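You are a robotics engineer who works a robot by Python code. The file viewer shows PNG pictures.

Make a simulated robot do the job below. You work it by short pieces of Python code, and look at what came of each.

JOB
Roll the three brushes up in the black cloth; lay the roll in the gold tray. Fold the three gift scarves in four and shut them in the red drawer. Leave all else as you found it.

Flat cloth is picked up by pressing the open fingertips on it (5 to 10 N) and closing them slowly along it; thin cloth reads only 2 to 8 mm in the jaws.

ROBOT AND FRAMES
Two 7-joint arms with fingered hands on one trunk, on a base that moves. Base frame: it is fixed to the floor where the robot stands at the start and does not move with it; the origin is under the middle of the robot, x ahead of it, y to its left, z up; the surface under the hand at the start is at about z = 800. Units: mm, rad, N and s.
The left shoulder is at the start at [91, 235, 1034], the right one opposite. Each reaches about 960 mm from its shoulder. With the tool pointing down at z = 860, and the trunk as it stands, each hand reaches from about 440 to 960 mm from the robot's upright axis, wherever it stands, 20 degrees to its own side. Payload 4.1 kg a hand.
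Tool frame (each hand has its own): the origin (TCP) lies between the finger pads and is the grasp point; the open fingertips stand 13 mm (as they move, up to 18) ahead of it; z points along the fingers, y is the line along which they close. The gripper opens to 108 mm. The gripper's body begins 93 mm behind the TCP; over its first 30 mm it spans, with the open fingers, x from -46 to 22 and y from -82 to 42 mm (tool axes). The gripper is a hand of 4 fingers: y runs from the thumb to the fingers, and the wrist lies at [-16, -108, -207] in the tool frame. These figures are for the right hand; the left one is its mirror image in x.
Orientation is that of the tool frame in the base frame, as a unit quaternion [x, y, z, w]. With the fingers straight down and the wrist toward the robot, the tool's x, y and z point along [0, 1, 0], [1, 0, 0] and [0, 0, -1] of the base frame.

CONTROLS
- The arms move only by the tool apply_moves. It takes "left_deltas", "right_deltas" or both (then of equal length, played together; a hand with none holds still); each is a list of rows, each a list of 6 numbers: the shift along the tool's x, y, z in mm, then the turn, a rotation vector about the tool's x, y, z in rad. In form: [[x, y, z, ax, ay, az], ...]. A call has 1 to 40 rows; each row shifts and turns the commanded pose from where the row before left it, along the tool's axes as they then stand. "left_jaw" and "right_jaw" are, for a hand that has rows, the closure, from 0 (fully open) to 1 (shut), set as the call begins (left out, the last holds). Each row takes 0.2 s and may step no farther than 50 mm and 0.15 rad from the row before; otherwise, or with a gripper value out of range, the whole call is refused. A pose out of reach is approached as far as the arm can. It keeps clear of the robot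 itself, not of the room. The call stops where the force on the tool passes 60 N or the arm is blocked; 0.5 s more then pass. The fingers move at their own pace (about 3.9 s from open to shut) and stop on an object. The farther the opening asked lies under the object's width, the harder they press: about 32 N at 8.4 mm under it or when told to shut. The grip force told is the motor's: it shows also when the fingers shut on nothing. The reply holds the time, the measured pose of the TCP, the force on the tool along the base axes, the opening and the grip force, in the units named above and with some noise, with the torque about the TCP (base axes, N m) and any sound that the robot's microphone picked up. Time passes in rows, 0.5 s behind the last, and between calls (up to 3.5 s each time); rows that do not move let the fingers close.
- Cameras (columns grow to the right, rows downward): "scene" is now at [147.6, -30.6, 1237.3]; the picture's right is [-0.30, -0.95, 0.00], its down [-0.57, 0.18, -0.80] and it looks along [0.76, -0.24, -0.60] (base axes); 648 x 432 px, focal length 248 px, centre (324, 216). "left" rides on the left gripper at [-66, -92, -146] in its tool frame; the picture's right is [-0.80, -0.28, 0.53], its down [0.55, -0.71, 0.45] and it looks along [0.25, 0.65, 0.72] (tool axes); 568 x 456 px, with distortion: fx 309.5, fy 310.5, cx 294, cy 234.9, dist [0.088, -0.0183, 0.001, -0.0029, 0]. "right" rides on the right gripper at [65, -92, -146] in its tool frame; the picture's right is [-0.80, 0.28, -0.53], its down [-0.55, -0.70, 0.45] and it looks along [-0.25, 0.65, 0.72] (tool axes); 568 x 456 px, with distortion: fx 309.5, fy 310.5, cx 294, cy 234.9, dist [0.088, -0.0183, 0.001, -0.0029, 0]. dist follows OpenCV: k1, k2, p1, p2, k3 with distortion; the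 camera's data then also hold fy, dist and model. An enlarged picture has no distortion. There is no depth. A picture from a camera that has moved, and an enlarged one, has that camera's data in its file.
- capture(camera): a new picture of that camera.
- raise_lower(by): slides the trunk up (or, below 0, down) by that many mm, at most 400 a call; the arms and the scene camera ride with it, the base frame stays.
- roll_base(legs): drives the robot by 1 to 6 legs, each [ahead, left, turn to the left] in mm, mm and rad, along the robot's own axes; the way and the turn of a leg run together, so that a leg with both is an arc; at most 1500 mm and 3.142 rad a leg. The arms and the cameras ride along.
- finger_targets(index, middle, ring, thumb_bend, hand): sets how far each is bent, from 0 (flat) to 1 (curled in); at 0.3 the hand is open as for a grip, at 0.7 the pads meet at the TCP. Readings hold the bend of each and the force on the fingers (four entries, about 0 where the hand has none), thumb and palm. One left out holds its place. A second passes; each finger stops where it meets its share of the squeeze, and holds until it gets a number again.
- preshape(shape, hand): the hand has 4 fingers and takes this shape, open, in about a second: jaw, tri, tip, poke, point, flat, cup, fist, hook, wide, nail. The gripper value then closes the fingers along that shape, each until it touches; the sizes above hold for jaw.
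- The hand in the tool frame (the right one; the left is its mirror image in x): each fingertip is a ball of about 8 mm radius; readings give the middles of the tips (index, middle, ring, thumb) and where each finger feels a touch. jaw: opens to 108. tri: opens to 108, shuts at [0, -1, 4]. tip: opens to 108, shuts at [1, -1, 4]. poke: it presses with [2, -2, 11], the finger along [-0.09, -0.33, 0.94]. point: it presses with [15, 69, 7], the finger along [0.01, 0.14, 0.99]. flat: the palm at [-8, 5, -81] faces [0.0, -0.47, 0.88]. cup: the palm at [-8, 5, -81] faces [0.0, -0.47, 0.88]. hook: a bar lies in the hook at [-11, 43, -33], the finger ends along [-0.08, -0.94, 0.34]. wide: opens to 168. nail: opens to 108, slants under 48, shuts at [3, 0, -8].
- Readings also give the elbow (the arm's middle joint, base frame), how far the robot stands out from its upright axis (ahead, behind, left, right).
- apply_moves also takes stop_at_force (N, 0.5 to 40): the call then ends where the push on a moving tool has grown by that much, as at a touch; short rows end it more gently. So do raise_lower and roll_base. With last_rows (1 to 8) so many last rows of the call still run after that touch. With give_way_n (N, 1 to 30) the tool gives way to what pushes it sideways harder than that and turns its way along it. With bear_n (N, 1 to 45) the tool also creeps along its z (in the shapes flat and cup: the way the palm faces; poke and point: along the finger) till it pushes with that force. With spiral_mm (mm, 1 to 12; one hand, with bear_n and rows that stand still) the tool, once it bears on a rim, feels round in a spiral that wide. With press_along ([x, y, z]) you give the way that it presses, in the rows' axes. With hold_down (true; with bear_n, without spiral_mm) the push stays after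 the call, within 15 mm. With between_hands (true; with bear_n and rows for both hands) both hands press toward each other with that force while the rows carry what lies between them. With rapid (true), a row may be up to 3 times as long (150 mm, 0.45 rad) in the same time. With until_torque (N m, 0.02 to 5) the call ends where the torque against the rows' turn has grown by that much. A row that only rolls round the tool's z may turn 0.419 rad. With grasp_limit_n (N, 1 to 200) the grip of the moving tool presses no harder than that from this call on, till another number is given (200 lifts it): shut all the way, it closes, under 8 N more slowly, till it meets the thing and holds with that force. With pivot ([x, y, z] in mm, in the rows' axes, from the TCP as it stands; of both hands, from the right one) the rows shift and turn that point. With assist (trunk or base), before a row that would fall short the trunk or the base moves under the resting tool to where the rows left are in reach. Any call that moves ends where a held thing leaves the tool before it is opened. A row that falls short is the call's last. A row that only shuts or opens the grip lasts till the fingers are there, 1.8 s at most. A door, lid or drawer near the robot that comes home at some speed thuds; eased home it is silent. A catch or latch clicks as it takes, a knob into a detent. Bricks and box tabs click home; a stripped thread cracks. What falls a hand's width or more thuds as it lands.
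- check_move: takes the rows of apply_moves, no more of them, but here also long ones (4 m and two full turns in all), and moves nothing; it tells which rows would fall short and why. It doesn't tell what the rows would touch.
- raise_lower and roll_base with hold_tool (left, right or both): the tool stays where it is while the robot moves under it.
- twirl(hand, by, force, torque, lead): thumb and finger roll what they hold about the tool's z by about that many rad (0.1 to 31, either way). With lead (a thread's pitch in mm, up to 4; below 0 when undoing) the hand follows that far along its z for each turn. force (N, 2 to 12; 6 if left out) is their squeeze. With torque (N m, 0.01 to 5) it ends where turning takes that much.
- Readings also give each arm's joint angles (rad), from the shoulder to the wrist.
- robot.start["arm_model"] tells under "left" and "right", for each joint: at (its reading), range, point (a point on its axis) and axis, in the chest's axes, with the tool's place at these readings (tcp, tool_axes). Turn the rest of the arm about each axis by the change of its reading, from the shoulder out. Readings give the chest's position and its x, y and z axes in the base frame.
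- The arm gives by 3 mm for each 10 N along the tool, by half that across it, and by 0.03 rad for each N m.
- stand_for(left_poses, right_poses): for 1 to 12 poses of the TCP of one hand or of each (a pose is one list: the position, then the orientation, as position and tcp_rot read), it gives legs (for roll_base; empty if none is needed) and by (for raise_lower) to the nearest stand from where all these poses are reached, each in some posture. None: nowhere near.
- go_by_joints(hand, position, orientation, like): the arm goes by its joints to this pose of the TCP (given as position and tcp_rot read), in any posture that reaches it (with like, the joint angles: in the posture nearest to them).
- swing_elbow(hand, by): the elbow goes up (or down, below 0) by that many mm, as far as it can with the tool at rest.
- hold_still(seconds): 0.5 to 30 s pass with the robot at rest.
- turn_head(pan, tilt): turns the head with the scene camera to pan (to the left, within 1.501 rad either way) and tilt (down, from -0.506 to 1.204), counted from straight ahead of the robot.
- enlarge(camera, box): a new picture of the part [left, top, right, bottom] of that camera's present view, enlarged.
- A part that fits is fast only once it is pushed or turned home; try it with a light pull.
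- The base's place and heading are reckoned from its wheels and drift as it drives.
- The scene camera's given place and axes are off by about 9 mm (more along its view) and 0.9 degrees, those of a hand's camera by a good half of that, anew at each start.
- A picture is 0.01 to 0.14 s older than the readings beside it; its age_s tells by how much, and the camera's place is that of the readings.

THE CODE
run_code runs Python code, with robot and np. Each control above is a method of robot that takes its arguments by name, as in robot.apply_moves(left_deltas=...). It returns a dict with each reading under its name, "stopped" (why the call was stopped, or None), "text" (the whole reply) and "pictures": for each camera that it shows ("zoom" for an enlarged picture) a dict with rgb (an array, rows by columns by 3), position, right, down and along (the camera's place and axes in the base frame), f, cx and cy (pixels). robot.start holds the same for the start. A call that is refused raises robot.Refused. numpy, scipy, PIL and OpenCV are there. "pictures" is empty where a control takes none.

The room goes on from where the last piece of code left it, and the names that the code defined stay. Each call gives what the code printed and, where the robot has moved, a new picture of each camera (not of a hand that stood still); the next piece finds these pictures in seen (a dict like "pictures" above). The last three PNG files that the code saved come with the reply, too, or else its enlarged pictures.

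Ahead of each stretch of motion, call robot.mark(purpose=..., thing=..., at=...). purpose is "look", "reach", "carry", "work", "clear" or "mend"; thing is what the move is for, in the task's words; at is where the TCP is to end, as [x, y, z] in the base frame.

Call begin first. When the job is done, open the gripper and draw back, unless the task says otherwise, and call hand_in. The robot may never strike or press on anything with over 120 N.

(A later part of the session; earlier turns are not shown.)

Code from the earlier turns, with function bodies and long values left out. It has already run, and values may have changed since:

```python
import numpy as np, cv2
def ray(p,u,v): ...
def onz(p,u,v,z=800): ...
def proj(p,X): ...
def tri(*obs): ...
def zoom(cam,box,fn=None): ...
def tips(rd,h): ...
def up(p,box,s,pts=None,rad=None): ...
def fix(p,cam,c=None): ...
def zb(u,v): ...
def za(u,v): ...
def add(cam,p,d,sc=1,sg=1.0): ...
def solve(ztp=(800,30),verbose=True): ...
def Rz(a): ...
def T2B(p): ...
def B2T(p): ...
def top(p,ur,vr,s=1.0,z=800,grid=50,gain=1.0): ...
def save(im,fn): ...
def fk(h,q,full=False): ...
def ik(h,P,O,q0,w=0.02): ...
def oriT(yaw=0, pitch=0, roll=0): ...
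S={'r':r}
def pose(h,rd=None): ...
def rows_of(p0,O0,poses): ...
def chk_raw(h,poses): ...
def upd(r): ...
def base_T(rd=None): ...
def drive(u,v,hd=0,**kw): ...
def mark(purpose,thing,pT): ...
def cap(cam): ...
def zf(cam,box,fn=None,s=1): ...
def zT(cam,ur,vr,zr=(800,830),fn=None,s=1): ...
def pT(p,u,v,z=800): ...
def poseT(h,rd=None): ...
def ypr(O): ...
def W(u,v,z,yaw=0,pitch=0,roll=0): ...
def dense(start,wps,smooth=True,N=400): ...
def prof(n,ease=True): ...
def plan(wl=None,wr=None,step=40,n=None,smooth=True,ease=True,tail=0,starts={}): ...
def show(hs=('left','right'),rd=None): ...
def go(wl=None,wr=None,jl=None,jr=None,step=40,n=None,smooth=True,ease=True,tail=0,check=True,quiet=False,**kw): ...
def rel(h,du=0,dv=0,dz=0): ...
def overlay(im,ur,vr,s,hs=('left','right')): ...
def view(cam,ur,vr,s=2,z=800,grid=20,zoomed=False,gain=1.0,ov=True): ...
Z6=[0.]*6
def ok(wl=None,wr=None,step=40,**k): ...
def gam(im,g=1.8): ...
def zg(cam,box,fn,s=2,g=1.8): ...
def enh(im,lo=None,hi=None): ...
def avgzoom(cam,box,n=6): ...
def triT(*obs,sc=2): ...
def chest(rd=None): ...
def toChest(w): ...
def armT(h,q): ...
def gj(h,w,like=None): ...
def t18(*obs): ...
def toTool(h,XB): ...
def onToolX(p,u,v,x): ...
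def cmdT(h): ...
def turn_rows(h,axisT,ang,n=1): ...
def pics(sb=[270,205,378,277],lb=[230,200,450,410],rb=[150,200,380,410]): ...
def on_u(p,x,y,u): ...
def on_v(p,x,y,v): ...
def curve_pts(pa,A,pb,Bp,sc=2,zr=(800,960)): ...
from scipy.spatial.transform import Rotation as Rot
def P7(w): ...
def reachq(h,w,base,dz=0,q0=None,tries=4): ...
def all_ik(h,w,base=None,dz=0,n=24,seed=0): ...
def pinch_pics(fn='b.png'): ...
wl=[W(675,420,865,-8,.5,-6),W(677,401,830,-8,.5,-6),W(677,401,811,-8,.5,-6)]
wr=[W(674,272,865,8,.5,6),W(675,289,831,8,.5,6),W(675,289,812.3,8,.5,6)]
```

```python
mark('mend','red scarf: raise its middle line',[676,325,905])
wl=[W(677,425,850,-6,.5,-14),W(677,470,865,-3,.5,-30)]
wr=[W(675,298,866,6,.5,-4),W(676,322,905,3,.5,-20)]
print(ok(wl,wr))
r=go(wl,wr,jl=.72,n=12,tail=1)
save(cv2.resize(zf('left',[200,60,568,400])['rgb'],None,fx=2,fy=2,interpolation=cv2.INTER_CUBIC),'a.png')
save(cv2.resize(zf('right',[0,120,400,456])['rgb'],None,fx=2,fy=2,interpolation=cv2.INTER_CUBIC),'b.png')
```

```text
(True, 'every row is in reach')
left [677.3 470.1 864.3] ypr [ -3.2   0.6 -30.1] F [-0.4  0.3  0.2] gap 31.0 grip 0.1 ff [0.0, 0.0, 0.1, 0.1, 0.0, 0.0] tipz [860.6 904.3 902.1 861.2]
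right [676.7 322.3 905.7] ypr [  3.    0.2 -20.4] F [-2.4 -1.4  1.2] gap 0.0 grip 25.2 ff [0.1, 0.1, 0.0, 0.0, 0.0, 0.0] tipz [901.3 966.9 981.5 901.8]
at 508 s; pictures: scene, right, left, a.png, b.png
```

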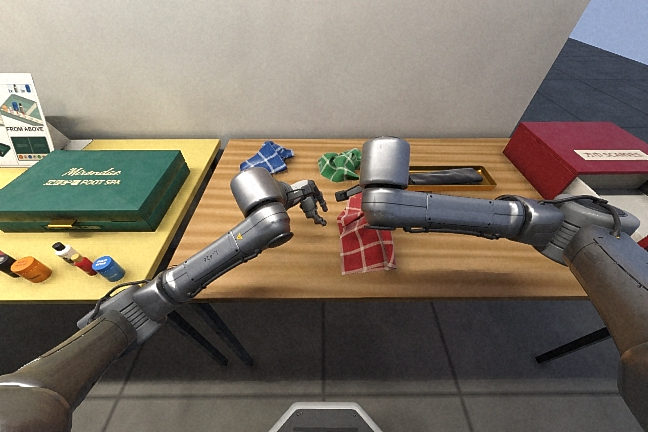

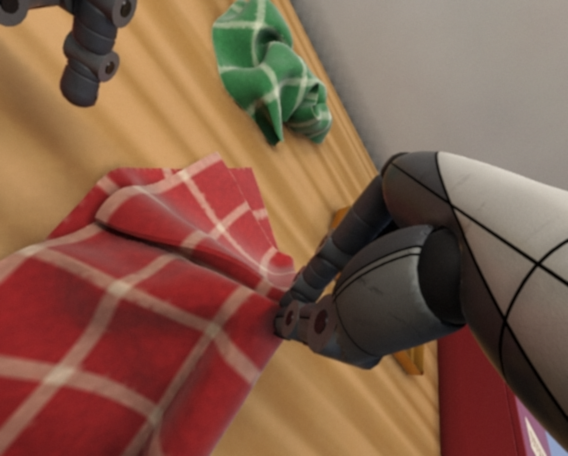

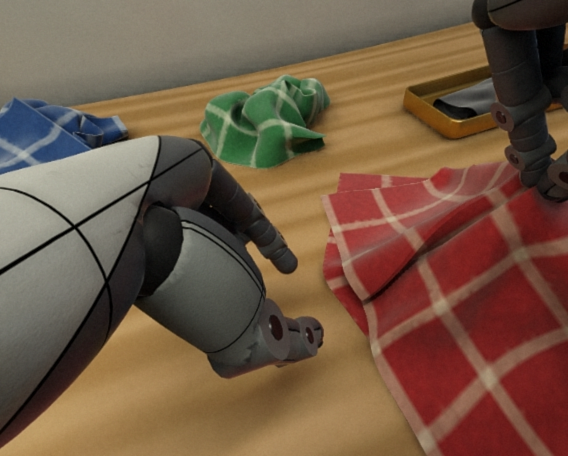

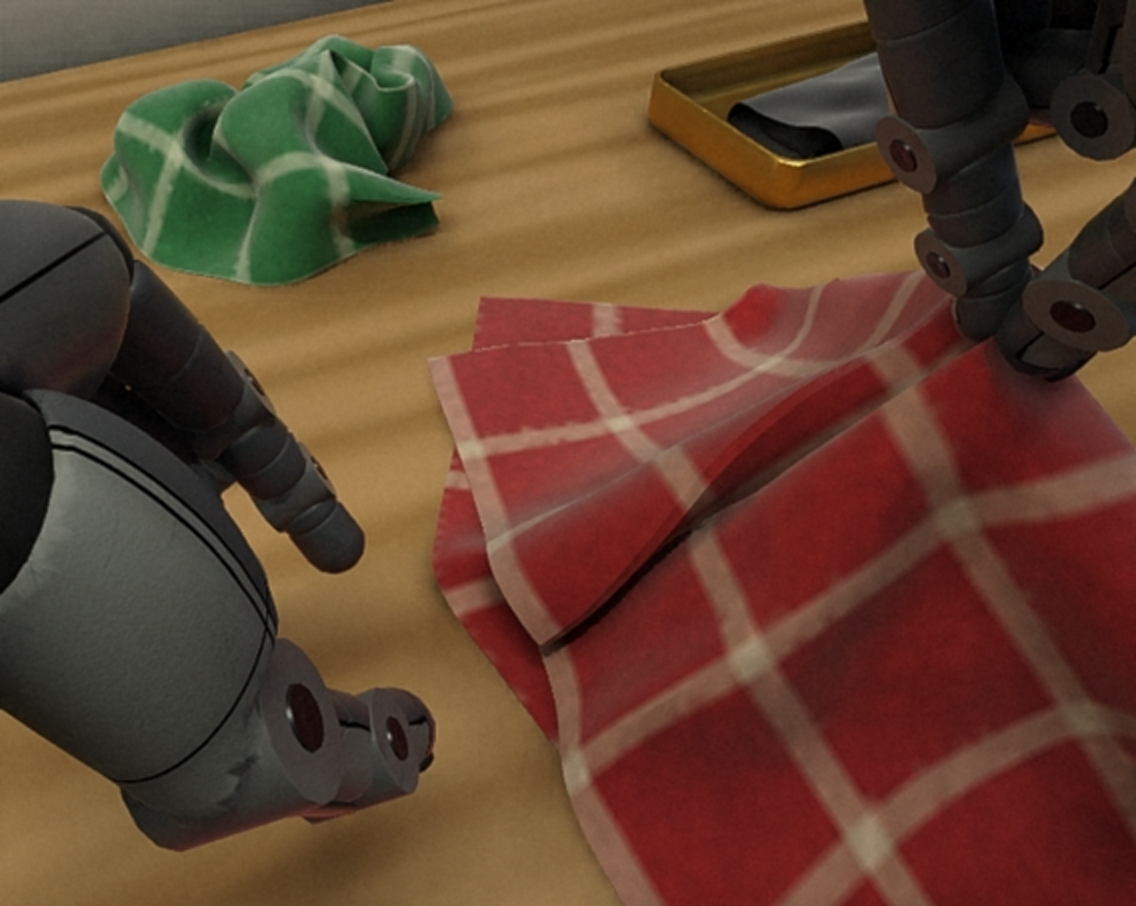

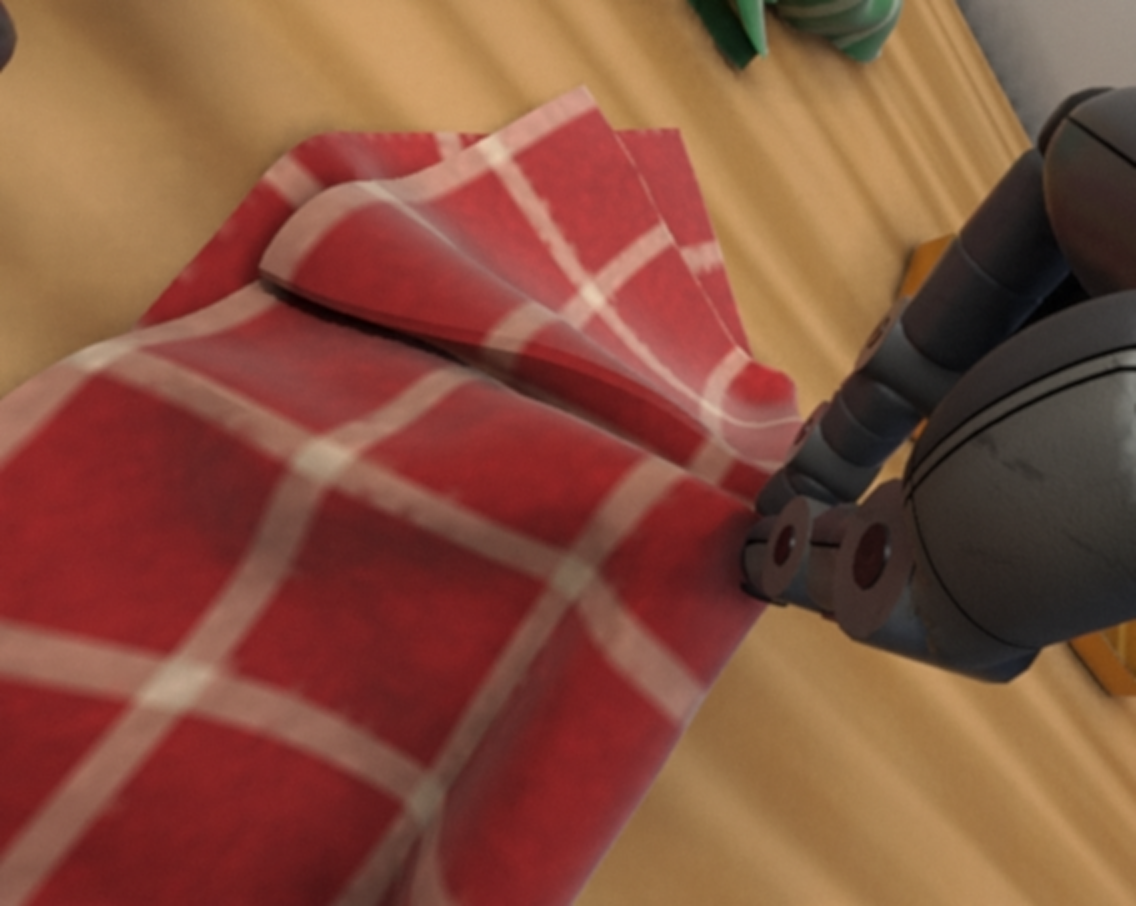

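```python
ZL=zf('left',[200,60,568,400]);ZR=zf('right',[0,120,400,456])
print('lower stripe at edge',triT((ZL,452,607),(ZR,274,172)))
print('lower next stripe',triT((ZL,447,482),(ZR,448,133)))
print('top Z tip',triT((ZL,545,650),(ZR,263,272)))
print('top stripe far',triT((ZL,490,548),(ZR,368,183)),'top stripe near',triT((ZL,566,782),(ZR,90,350)))
print('far corners top/lower',triT((ZL,430,360),(ZR,587,86)),triT((ZL,482,297),(ZR,679,128)))
save(view('left',(520,860),(280,470),s=3,z=804,zoomed=True,grid=20),'a.png')
save(view('scene',(480,880),(200,480),s=2.5,z=803,zoomed=True,grid=20),'b.png')
```

```text
lower stripe at edge (array([706.9, 431.9, 806.4]), [0.0, 0.0])
lower next stripe (array([755. , 412.2, 804.5]), [1.1, 1.1])
top Z tip (array([679.6, 417.7, 817.8]), [0.8, 0.8])
top stripe far (array([713.4, 417.4, 820.7]), [0.5, 0.5]) top stripe near (array([649.2, 426.9, 807.1]), [0.4, 0.4])
far corners top/lower (array([811.4, 394. , 807.6]), [1.0, 1.0]) (array([838.9, 358.9, 806.9]), [0.6, 0.6])
at 508 s; pictures: a.png, b.png
```

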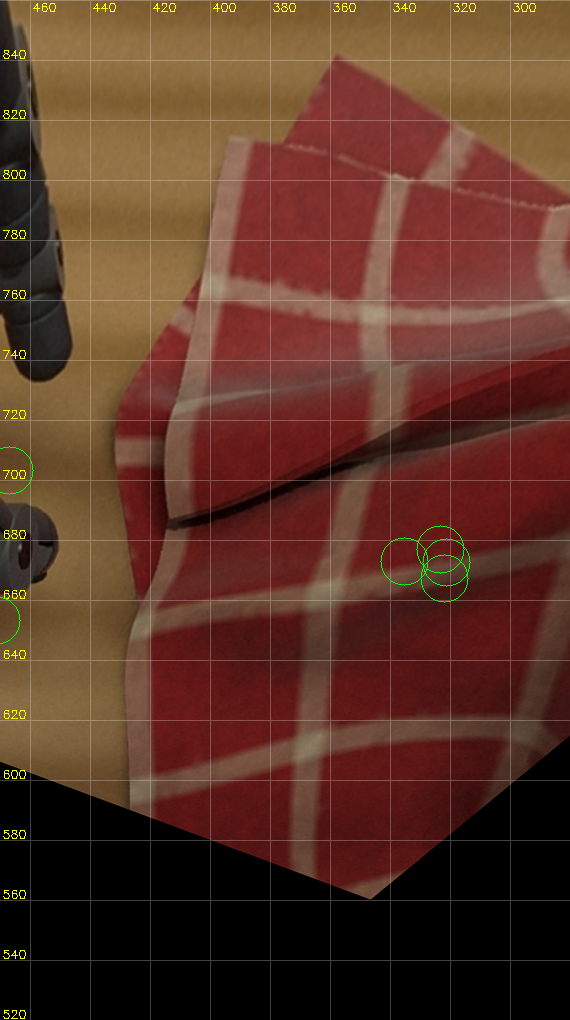

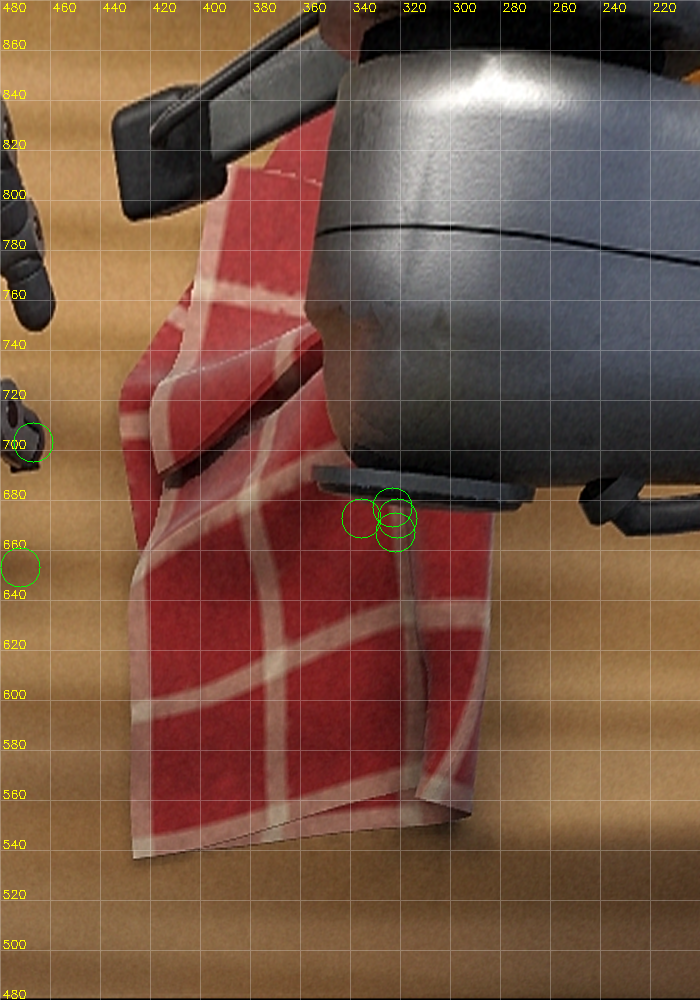

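```python
mark('mend','red scarf: lower layer at the middle line',[703,423,812])
wl=[W(695,445,845,2,.5,-18),W(703,426,826,4,.5,-12),W(703,423,810.3,4,.5,-12)]
wr=[W(679,324,903,10,.5,0)]
print(ok(wl,wr))
r=go(wl,wr,jl=.75,n=9,tail=2)
save(np.hstack([zf('left',[180,170,450,440])['rgb'],zf('right',[0,80,300,380])['rgb']]),'a.png')
r=upd(robot.apply_moves(left_deltas=[Z6]*9,left_jaw=1.0,grasp_limit_n=25));show(['left'])
r=go([W(701,425,838,2,.5,-12)],None,n=5,tail=2)
save(np.hstack([zf('left',[180,170,450,440])['rgb'],zf('right',[0,80,300,380])['rgb']]),'b.png')
```

```text
(True, 'every row is in reach')
left [702.6 422.1 813. ] ypr [  4.    0.2 -12.2] F [-1.   1.   7.7] gap 27.5 grip 0.1 ff [0.0, 0.1, 0.0, 0.0, 0.2, 0.0] tipz [807.8 861.3 865.4 809.5]
right [678.5 322.8 902.4] ypr [9.7 0.9 0.3] F [-2.2 -2.5  1. ] gap 0.0 grip 25.2 ff [0.0, 0.0, 0.1, 0.0, 0.0, 0.0] tipz [899.6 964.3 972.9 898.7]
left [702.6 423.  810.4] ypr [  4.    0.4 -12.2] F [-0.6 -1.6  2.7] gap 6.8 grip 25.3 ff [0.0, 0.0, 0.0, 0.0, 0.0, 0.1] tipz [809.4 870.7 874.1 809.9]
STOPPED: stopped in row 4 (left hand): the held thing left the tool; the commanded pose is now the measured one
left [701.5 424.7 831.5] ypr [  2.4   0.2 -12.1] F [-0.5  0.7 -0.3] gap 2.2 grip 0.1 ff [0.1, 0.1, 0.1, 0.0, 0.1, 0.1] tipz [827.6 884.1 888.2 830.2]
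at 516 s; pictures: scene, right, left, a.png, b.png
```

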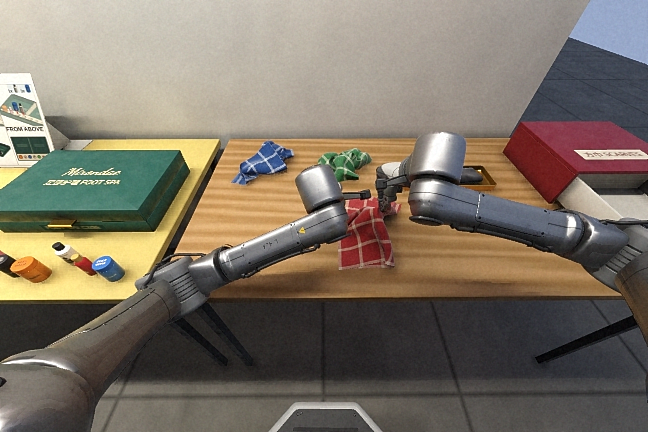

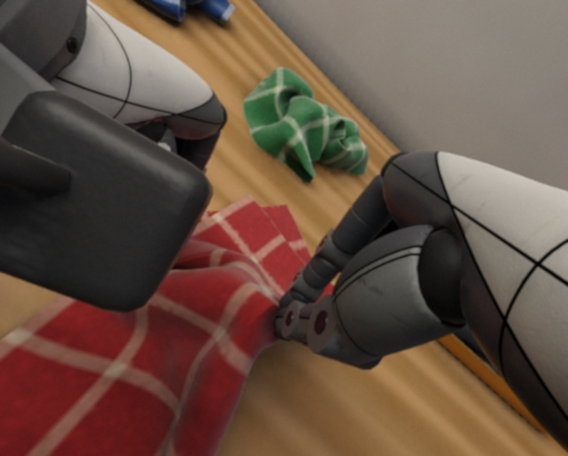

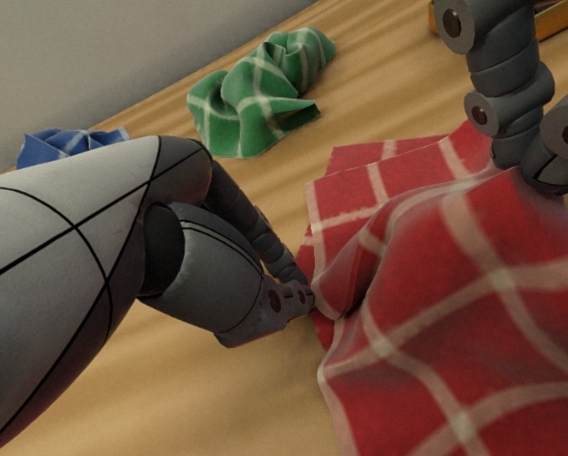

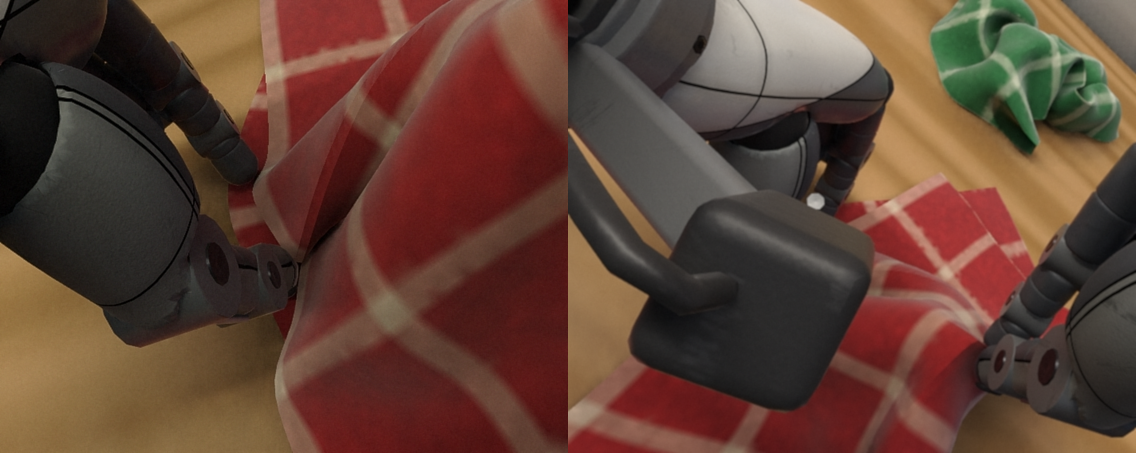

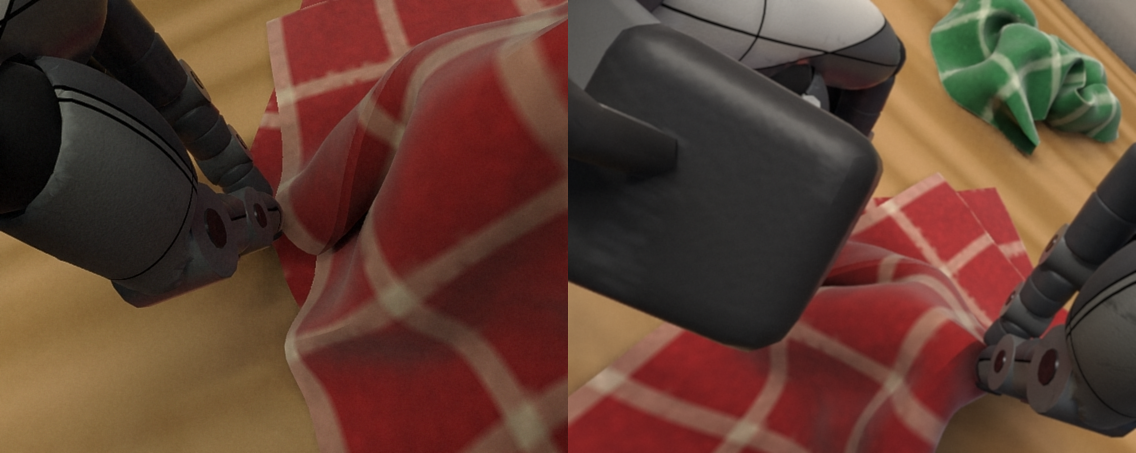

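```python
def Wr(u,v,z,yaw,pitch,roll,spin):
    p,O=W(u,v,z,yaw,pitch,roll);return (p,O@Rot.from_rotvec([0,0,np.radians(spin)]).as_matrix())
def chain(h,ws,base,dz=0,q0=None):
    q=np.array(S['r'][h+'_joint angles'] if q0 is None else q0);out=[]
    for w in ws:
        q,e,m=reachq(h,w,base,dz,q,tries=1);el=armT(h,q)[2][3]+np.array([base[0]-base_T()[0],base[1]-base_T()[1],dz])
        print('  ',h[0],np.round(w[0]),f'e={e:.1f} m={m.min():.2f}(j{m.argmin()+1})',np.round(q,2),'elb',np.round(el))
    return q
print(S['r']['left_joint angles'],S['r']['right_joint angles'])
print('re-pinch');chain('right',[W(600,290,880,-30),W(555,290,813,-65)],(84,466));chain('left',[W(750,350,880,-40),W(810,270,813,-65)],(84,466))
print(np.round(Wr(0,0,0,0,90,0,90)[1],2))
for base,dz in (((-100,150),0),((-100,150),-120),((-160,150),-120)):
    print(base,dz)
    chain('right',[W(600,10,815,0),W(480,150,860,0,35),W(465,295,803,10,70),Wr(465,250,900,10,75,0,30),Wr(465,150,945,5,80,0,60),Wr(465,5,825,0,80,0,105),W(465,8,803,12,70)],base,dz,[1.0,1.0,-0.8,1.8,1.3,-1.5,-1.4])
    chain('left',[W(600,290,815,0),W(600,150,945,-10),W(600,10,815,-20),W(465,128,803,-12,70)],base,dz,[1.0,1.0,-0.8,1.8,1.3,-1.5,1.4])
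```

```text
[0.775, 0.314, -0.923, 1.916, 0.272, -1.63, 1.353] [0.885, 0.89, -0.934, 2.272, 0.656, -1.536, 1.204]
re-pinch
   r [600. 290. 880.] e=0.0 m=0.02(j6) [ 1.02  0.91 -1.24  2.46  0.69 -1.99  2.11] elb [ 460.   -8. 1050.]
   r [555. 290. 813.] e=5.8 m=0.02(j6) [ 1.25  0.82 -1.6   2.4   1.07 -1.99  2.98] elb [ 506.   42. 1096.]
   l [750. 350. 880.] e=0.0 m=0.66(j6) [ 1.07  0.28 -0.93  1.63  0.7  -1.35  0.63] elb [521. 716. 979.]
   l [810. 270. 813.] e=0.0 m=0.46(j2) [ 1.27  0.06 -1.03  0.95  1.17 -0.96 -0.12] elb [ 531.  613. 1029.]
[[ 0.  0.  1.]
 [ 0. -1.  0.]
 [ 1.  0. -0.]]
(-100, 150) 0
   r [600.  10. 815.] e=0.0 m=0.51(j6) [ 0.74  0.52 -0.75  1.77  0.39 -1.5   0.95] elb [ 258. -228.  912.]
   r [480. 150. 860.] e=0.0 m=0.42(j6) [ 0.6   0.35 -1.16  2.03 -0.54 -1.59  1.3 ] elb [ 211. -171.  844.]
   r [465. 295. 803.] e=0.0 m=0.53(j2) [ 0.65  0.13 -1.49  1.35 -1.28 -1.41  1.94] elb [211. -86. 833.]
   r [465. 250. 900.] e=0.0 m=0.42(j6) [ 0.59  0.1  -1.31  1.54 -1.3  -1.59  2.1 ] elb [195. -78. 822.]
   r [465. 150. 945.] e=0.0 m=0.26(j6) [ 0.48  0.1  -1.11  1.73 -1.3  -1.74  2.35] elb [164. -87. 804.]
   r [465.   5. 825.] e=0.0 m=0.04(j7) [ 0.09  0.06 -0.75  1.81 -1.15 -1.53  2.96] elb [ 28. -91. 759.]
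   r [465.   8. 803.] e=0.0 m=0.75(j7) [ 0.24  0.76 -1.03  1.75 -1.63 -0.97  2.25] elb [  75. -330.  856.]
   l [600. 290. 815.] e=0.0 m=0.69(j4) [ 0.96  0.77 -1.14  1.82  0.57 -1.31  1.28] elb [ 291.  582. 1010.]
   l [600. 150. 945.] e=0.0 m=0.53(j6) [ 1.25  0.58 -1.09  1.78  0.78 -1.47  1.21] elb [ 356.  488. 1077.]
   l [600.  10. 815.] e=0.0 m=0.65(j2) [ 1.23  0.25 -1.3   1.4   0.65 -1.18  1.17] elb [ 356.  370. 1025.]
   l [465. 128. 803.] e=0.0 m=0.43(j6) [ 0.79  0.48 -1.73  1.63 -1.16 -1.57  2.09] elb [257. 501. 895.]
(-100, 150) -120
   r [600.  10. 815.] e=0.0 m=0.37(j6) [ 0.98  0.67 -0.79  1.89  0.65 -1.63  1.07] elb [ 304. -257.  886.]
   r [480. 150. 860.] e=0.0 m=0.11(j6) [ 0.98  0.45 -1.22  2.24 -0.2  -1.9   1.42] elb [ 313. -176.  841.]
   r [465. 295. 803.] e=0.0 m=0.29(j6) [ 1.03  0.2  -1.69  1.69 -0.88 -1.72  1.82] elb [313. -83. 821.]
   r [465. 250. 900.] e=0.0 m=0.08(j6) [ 0.99  0.17 -1.45  1.8  -0.94 -1.93  1.98] elb [305. -72. 810.]
   r [465. 150. 945.] e=0.0 m=0.02(j6) [ 0.79  0.13 -1.13  1.92 -1.11 -1.99  2.12] elb [260. -75. 756.]
   r [465.   5. 825.] e=0.0 m=0.12(j6) [ 0.35  0.14 -0.83  2.05 -1.   -1.89  2.74] elb [ 129. -110.  667.]
   r [465.   8. 803.] e=0.0 m=0.44(j4) [ 0.33  0.87 -1.02  2.07 -1.3  -0.99  1.92] elb [ 103. -358.  775.]
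   l [600. 290. 815.] e=0.0 m=0.54(j6) [ 1.13  0.84 -1.04  1.92  0.78 -1.46  1.26] elb [310. 589. 957.]
   l [600. 150. 945.] e=0.0 m=0.42(j6) [ 1.44  0.61 -1.    1.76  0.98 -1.58  1.17] elb [ 367.  480. 1034.]
   l [600.  10. 815.] e=0.0 m=0.69(j6) [ 1.4   0.32 -1.21  1.51  0.83 -1.32  1.15] elb [375. 376. 977.]
   l [465. 128. 803.] e=0.0 m=0.40(j6) [ 0.92  0.56 -1.66  1.95 -1.02 -1.61  1.86] elb [290. 517. 826.]
(-160, 150) -120
   r [600.  10. 815.] e=0.0 m=0.48(j6) [ 1.05  0.61 -0.79  1.64  0.66 -1.52  0.97] elb [ 263. -229.  900.]
   r [480. 150. 860.] e=0.0 m=0.28(j6) [ 0.99  0.47 -1.15  2.08 -0.15 -1.73  1.39] elb [ 256. -181.  849.]
   r [465. 295. 803.] e=0.0 m=0.46(j6) [ 1.02  0.23 -1.59  1.56 -0.89 -1.55  1.87] elb [253. -90. 821.]
   r [465. 250. 900.] e=0.0 m=0.24(j6) [ 0.99  0.19 -1.36  1.68 -0.9  -1.77  2.05] elb [248. -80. 814.]
   r [465. 150. 945.] e=0.0 m=0.06(j6) [ 0.88  0.19 -1.12  1.8  -0.95 -1.95  2.26] elb [228. -91. 787.]
   r [465.   5. 825.] e=0.0 m=0.16(j6) [ 0.47  0.17 -0.78  1.91 -0.87 -1.85  2.82] elb [ 110. -117.  688.]
   r [465.   8. 803.] e=0.0 m=0.58(j4) [ 0.49  0.87 -1.07  1.93 -1.24 -0.98  2.02] elb [  92. -351.  798.]
   l [600. 290. 815.] e=0.0 m=0.64(j6) [ 1.19  0.77 -1.06  1.68  0.81 -1.37  1.14] elb [269. 559. 964.]
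   l [600. 150. 945.] e=0.0 m=0.53(j6) [ 1.48  0.55 -1.02  1.51  0.99 -1.48  1.03] elb [ 313.  453. 1041.]
   l [600.  10. 815.] e=0.0 m=0.65(j2) [ 1.44  0.25 -1.2   1.23  0.89 -1.2   0.98] elb [314. 345. 986.]
   l [465. 128. 803.] e=0.0 m=0.55(j6) [ 0.93  0.57 -1.57  1.82 -0.99 -1.46  1.94] elb [234. 519. 833.]
at 516 s; pictures: none, as the robot has not moved
```

```python
show()
qr0=np.array(S['r']['right_joint angles']);ql0=np.array(S['r']['left_joint angles'])
for base in [(84,466),(40,466),(0,466),(0,400),(40,400),(-30,350),(40,540)]:
    s=str(base)
    for y in (-50,-65,-80):
        q,e,m=reachq('right',W(560,295,813,y),base,0,[1.2,0.85,-1.5,2.3,1.0,-1.9,2.8],tries=1);s+=f' | R{y} e{e:.0f} m{m.min():.2f}j{m.argmin()+1}'
    for y in (-65,-90):
        q,e,m=reachq('left',W(795,280,813,y),base,0,[1.27,0.06,-1.03,0.95,1.17,-0.96,-0.12],tries=1);s+=f' | L{y} e{e:.0f} m{m.min():.2f}j{m.argmin()+1} q4={q[3]:.2f}'
    print(s)
```

```text
left [701.5 424.7 831.5] ypr [  2.4   0.2 -12.1] F [-0.5  0.7 -0.3] gap 2.2 grip 0.1 ff [0.1, 0.1, 0.1, 0.0, 0.1, 0.1] tipz [827.6 884.1 888.2 830.2]
right [678.7 322.9 902.5] ypr [9.7 0.9 0.3] F [-1.5 -2.   1. ] gap 0.0 grip 25.2 ff [0.1, 0.0, 0.0, 0.0, 0.0, 0.0] tipz [899.7 964.4 973.  898.8]
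(84, 466) | R-50 e0 m0.03j6 | R-65 e5 m0.02j6 | R-80 e35 m0.02j7 | L-65 e0 m0.52j2 q4=1.09 | L-90 e0 m0.39j2 q4=0.71
(40, 466) | R-50 e0 m0.11j6 | R-65 e0 m0.02j6 | R-80 e17 m0.02j7 | L-65 e0 m0.40j2 q4=0.72 | L-90 e19 m0.30j2 q4=0.37
(0, 466) | R-50 e0 m0.18j6 | R-65 e0 m0.06j6 | R-80 e0 m0.02j6 | L-65 e16 m0.30j2 q4=0.37 | L-90 e43 m0.32j2 q4=0.37
(0, 400) | R-50 e0 m0.12j6 | R-65 e0 m0.02j6 | R-80 e11 m0.02j6 | L-65 e0 m0.42j2 q4=0.50 | L-90 e27 m0.33j4 q4=0.37
(40, 400) | R-50 e0 m0.05j6 | R-65 e0 m0.02j6 | R-80 e29 m0.02j6 | L-65 e0 m0.59j2 q4=1.00 | L-90 e2 m0.33j4 q4=0.37
(-30, 350) | R-50 e0 m0.14j6 | R-65 e0 m0.04j6 | R-80 e1 m0.02j6 | L-65 e7 m0.33j4 q4=0.37 | L-90 e36 m0.33j4 q4=0.37
(40, 540) | R-50 e0 m0.14j4 | R-65 e0 m0.09j6 | R-80 e0 m0.02j6 | L-65 e16 m0.20j2 q4=0.37 | L-90 e42 m0.22j2 q4=0.37
at 516 s; pictures: none, as the robot has not moved
```

```python
import inspect
show(['left','right'])
print(base_T())
```

```text
left [701.5 424.7 831.5] ypr [  2.4   0.2 -12.1] F [-0.5  0.7 -0.3] gap 2.2 grip 0.1 ff [0.1, 0.1, 0.1, 0.0, 0.1, 0.1] tipz [827.6 884.1 888.2 830.2]
right [678.7 322.9 902.5] ypr [9.7 0.9 0.3] F [-1.5 -2.   1. ] gap 0.0 grip 25.2 ff [0.1, 0.0, 0.0, 0.0, 0.0, 0.0] tipz [899.7 964.4 973.  898.8]
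(np.float64(83.96648521678759), np.float64(465.8782344780007), np.float64(-0.43143807441161575))
at 516 s; pictures: none, as the robot has not moved
```

```python
p=cap('scene');save(cv2.resize(p['rgb'],None,fx=2,fy=2,interpolation=cv2.INTER_CUBIC),'a.png')
z=zT('scene',(500,900),(220,520),(800,930));save(z['rgb'],'b.png')
save(np.hstack([cap('left')['rgb'],cap('right')['rgb']]),'c.png')
```

```text
at 516 s; pictures: a.png, b.png, c.png
```

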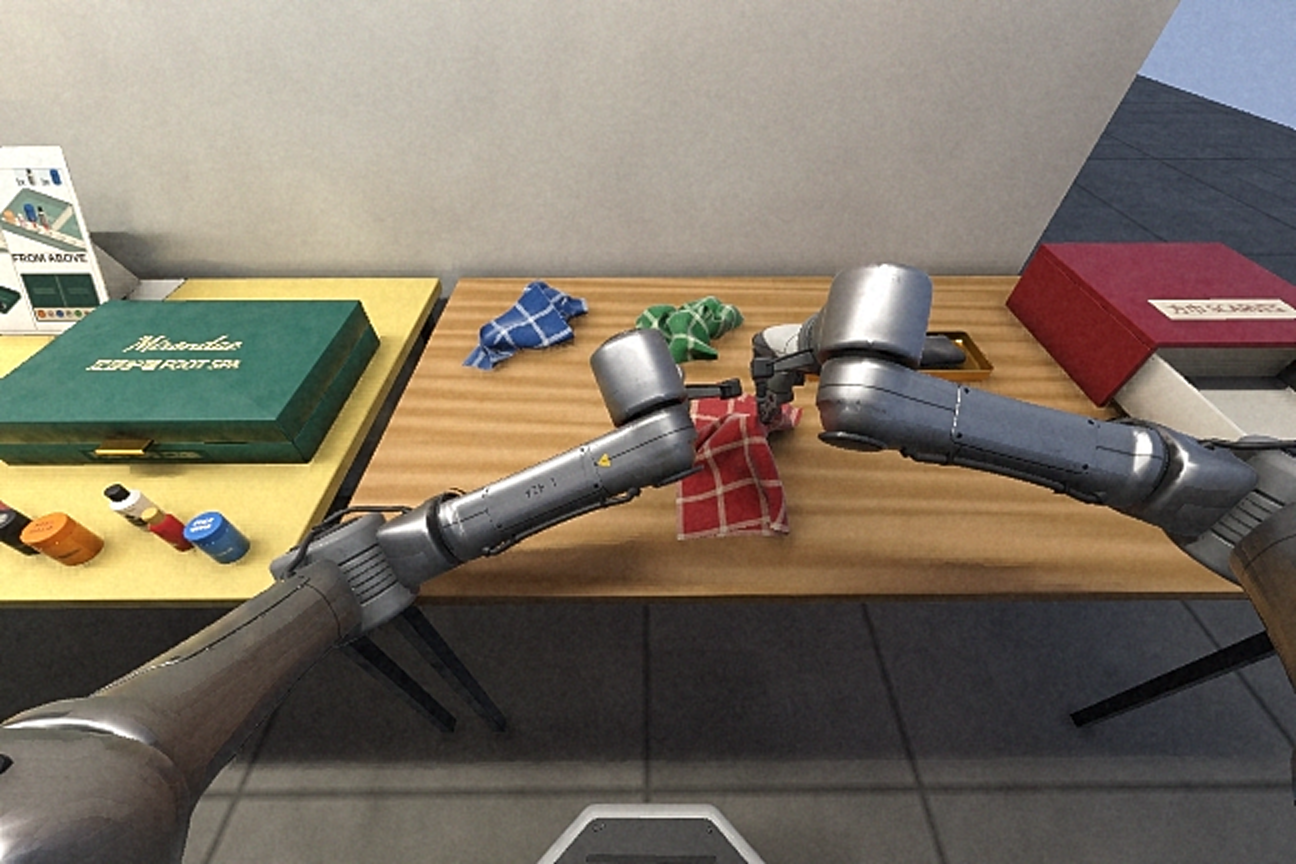

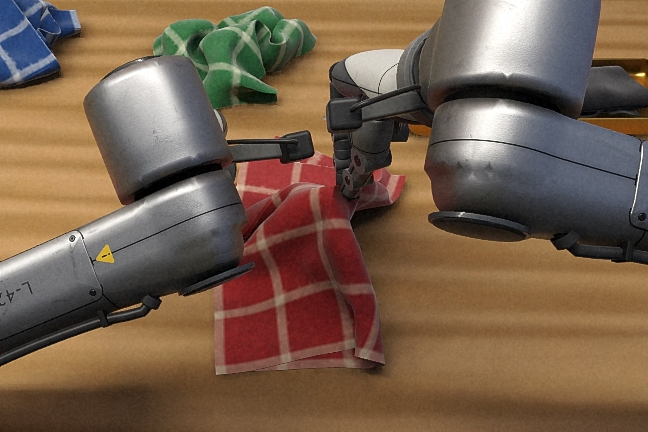

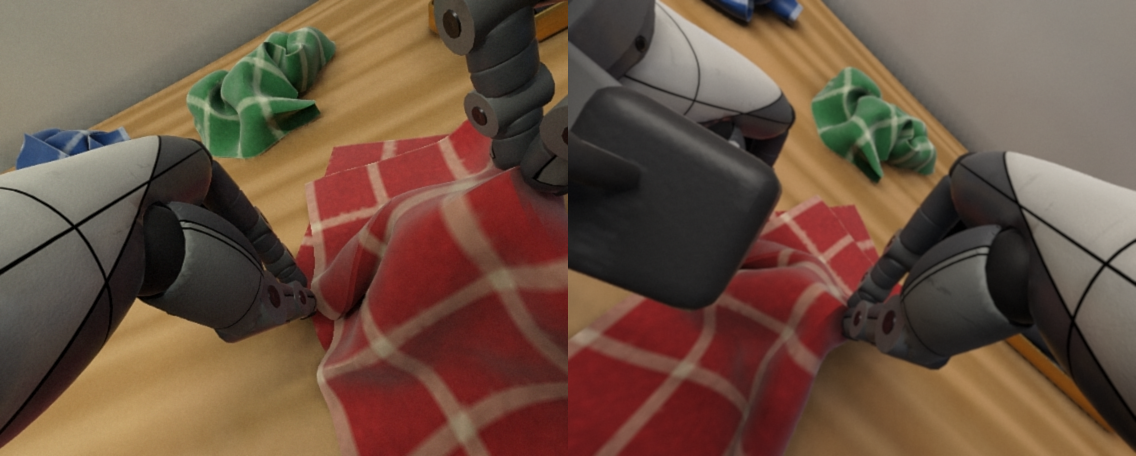

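```python
mark('mend','red scarf',(677,284,818))
wl=[W(705,450,870,0,0,-6),W(720,500,920,-25,0,0)]
wr=[W(678,300,860,8,0,0),W(677,284,818,5,0,0)]
print(ok(wl,wr))
r=go(wl,wr,jl=.72,step=20)
r=upd(robot.apply_moves(right_deltas=[Z6]*5,right_jaw=.62));show(['right'])
wr=[W(672,282,860,0,0,0),W(610,255,905,-30,0,0)]
r=go(None,wr,jr=.70,step=30)
save(view('scene',(480,900),(200,520),s=2,zoomed=True),'a.png')
z=zT('scene',(500,900),(220,520),(800,850));save(z['rgb'],'b.png')
```

```text
(True, 'every row is in reach')
left [720.4 500.1 919.9] ypr [-25.1   0.    0.1] F [-0.3 -1.4  0.1] gap 29.0 grip 0.0 ff [0.0, 0.0, 0.0, 0.1, 0.0, 0.1] tipz [916.1 970.4 979.5 917.4]
right [677.  284.1 818.4] ypr [ 5.1 -0.   0. ] F [-0.8 -0.4  2.1] gap 0.0 grip 24.9 ff [0.1, 0.1, 0.1, 0.0, 0.0, 0.0] tipz [815.1 880.4 889.1 814.8]
right [677.  284.1 818.4] ypr [ 4.9  0.  -0.2] F [-1.  -0.5  1.6] gap 22.4 grip 2.1 ff [0.0, 0.0, 0.0, 0.0, 0.0, 0.1] tipz [815.5 878.1 886.7 817.3]
right [610.  254.8 905.1] ypr [-30.2  -0.    0.3] F [-2.6 -1.4  0.6] gap 33.0 grip 0.0 ff [0.0, 0.1, 0.1, 0.0, 0.0, 0.0] tipz [901.1 956.5 964.8 902.4]
at 523 s; pictures: scene, right, left, a.png, b.png
```

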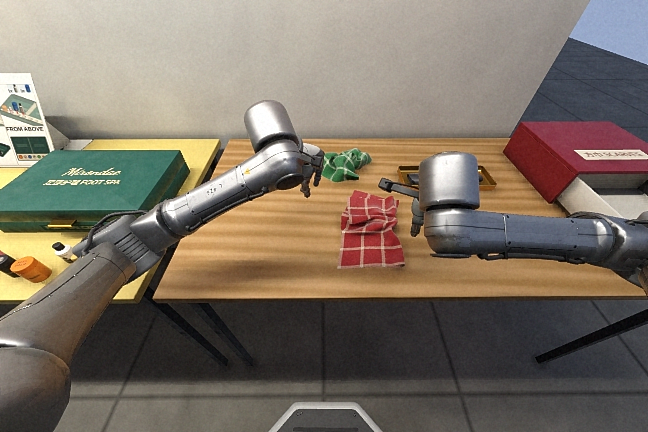

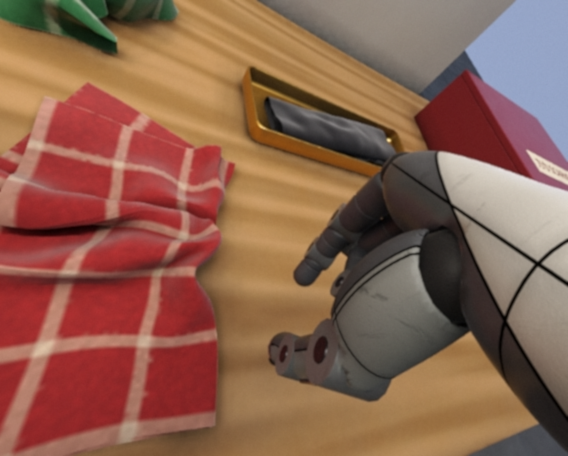

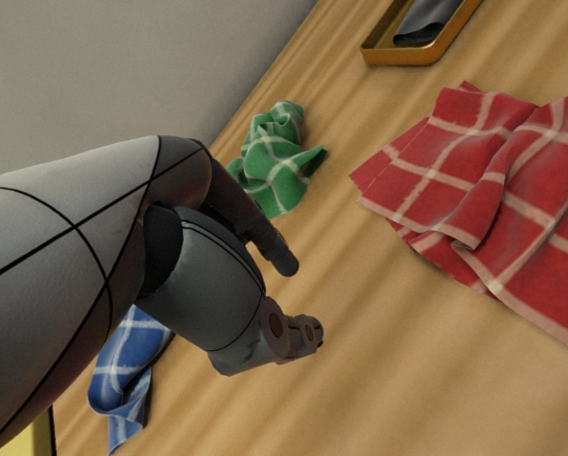

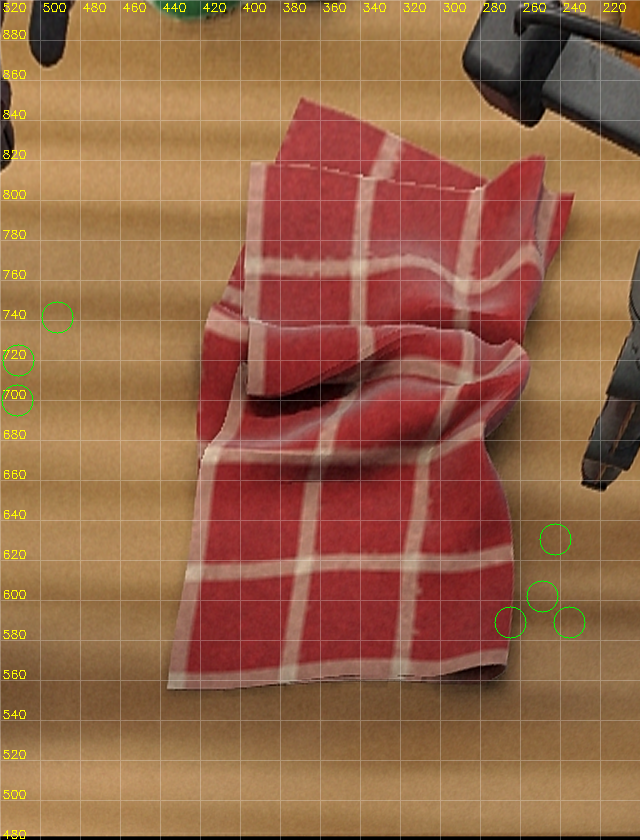

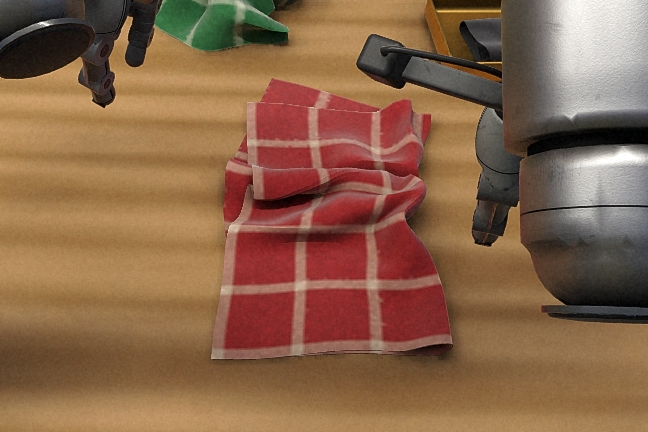

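```python
z1=zT('scene',(750,850),(215,320),(800,835));
z2=zT('right',(750,850),(215,320),(800,835));
z3=zT('left',(750,850),(215,320),(800,835));
def same_h(ims,h=432): return np.hstack([cv2.resize(i,(int(i.shape[1]*h/i.shape[0]),h),interpolation=cv2.INTER_CUBIC) for i in ims])
print([z['rgb'].shape for z in (z1,z2,z3)])
save(np.hstack([np.pad(z['rgb'],((0,456-z['rgb'].shape[0]),(0,0),(0,0))) for z in (z1,z2,z3)]),'a.png')
z4=zT('scene',(530,620),(240,330),(800,825));z5=zT('right',(540,620),(250,330),(800,825))
save(np.hstack([np.pad(z['rgb'],((0,456-z['rgb'].shape[0]),(0,0),(0,0))) for z in (z4,z5)]),'b.png')
```

```text
[(432, 648, 3), (453, 568, 3), (453, 568, 3)]
at 523 s; pictures: a.png, b.png
```

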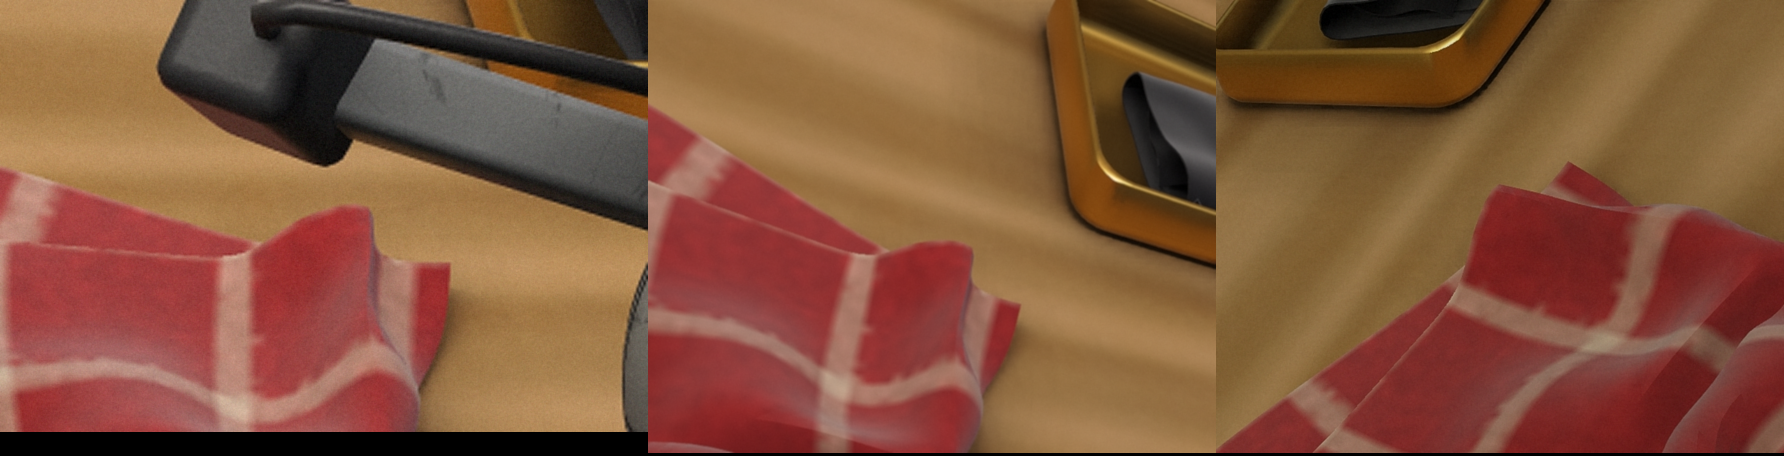

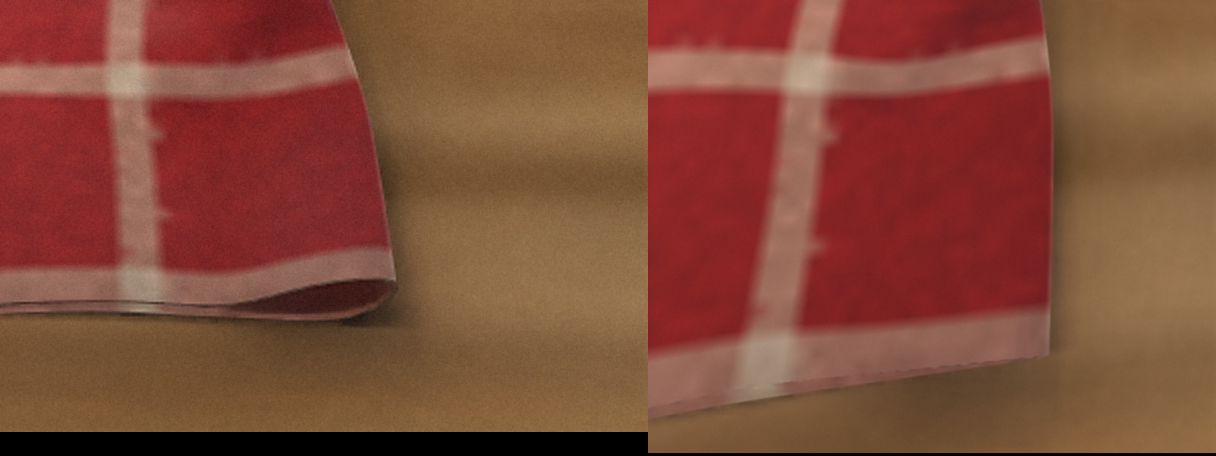

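```python
print('crest',triT((z1,360,207),(z2,315,244),(z3,1497-1216,186),sc=1))
print('corner',triT((z1,450,264),(z2,371,304),(z3,352,163),sc=1))
print('stripe2 far',triT((z1,236,257),(z2,863-648,256),(z3,1658-1216,207),sc=1))
print('near apex',triT((z4,394,282),(z5,1049-648,354),sc=1))
print('near stripe2',triT((z4,141,303),(z5,762-648,398),sc=1))
print('apex at stripe',triT((z4,352,63),(z5,1047-648,55),sc=1))
b=base_T()[:2]
for yw in (-55,-70,-90):
    print(yw);chain('right',[W(578,277,811,yw)],b);chain('left',[W(783,252,811,yw)],b)
```

```text
crest (array([798.5, 259.6, 822.1]), [1.3, 1.5, 0.8])
corner (array([792.6, 238. , 810.1]), [0.9, 1.2, 0.5])
stripe2 far (array([723.8, 308.4, 878.2]), [1.6, 5.1, 3.7])
near apex (array([556.2, 273.6, 817.6]), [0.0, 0.0])
near stripe2 (array([558.1, 322.5, 806.6]), [0.0, 0.0])
apex at stripe (array([613.9, 269.1, 812.9]), [0.3, 0.3])
-55
   r [578. 277. 811.] e=0.0 m=0.02(j6) [ 1.16  0.86 -1.56  2.39  0.87 -1.99  2.73] elb [ 488.   19. 1076.]
   l [783. 252. 811.] e=0.0 m=0.50(j2) [ 1.26  0.1  -1.17  1.13  0.99 -0.93  0.33] elb [ 533.  628. 1025.]
-70
   r [578. 277. 811.] e=3.1 m=0.02(j6) [ 1.24  0.83 -1.56  2.32  1.1  -1.99  2.98] elb [ 503.   37. 1095.]
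   l [783. 252. 811.] e=0.0 m=0.47(j2) [ 1.28  0.07 -1.09  1.02  1.23 -0.94 -0.13] elb [ 533.  616. 1032.]
-90
   r [578. 277. 811.] e=43.6 m=0.02(j6) [ 1.17  0.84 -1.39  2.17  1.28 -1.99  2.98] elb [ 493.   27. 1079.]
   l [783. 252. 811.] e=0.0 m=0.34(j2) [ 1.35 -0.07 -0.89  0.66  1.46 -1.11 -0.79] elb [ 523.  562. 1053.]
at 523 s; pictures: none, as the robot has not moved
```

```python
mark('reach','red scarf',(582,279,812))
wl=[W(765,380,915,-55),W(778,270,880,-85),W(778,255,842,-90)]
wr=[W(595,265,885,-45),W(585,275,860,-56),W(582,279,842,-60)]
print(ok(wl,wr))
r=go(wl,wr,jl=.68,jr=.70,step=30)
pinch_pics('b.png')
save(view('scene',(480,900),(200,520),s=2,zoomed=True),'a.png')
```

```text
(True, 'every row is in reach')
left [778.4 254.4 842.7] ypr [-89.7  -0.1  -0.2] F [-0.7 -0.8  0.6] gap 33.0 grip 0.0 ff [0.0, 0.0, 0.1, 0.0, 0.0, 0.0] tipz [838.9 893.2 902.2 840.3]
right [582.1 278.3 841.5] ypr [-59.6   0.    0.1] F [-2.4 -1.5  0. ] gap 33.0 grip 0.1 ff [0.0, 0.0, 0.0, 0.0, 0.0, 0.1] tipz [837.5 892.9 901.2 838.8]
at 528 s; pictures: scene, right, left, b.png, a.png
```

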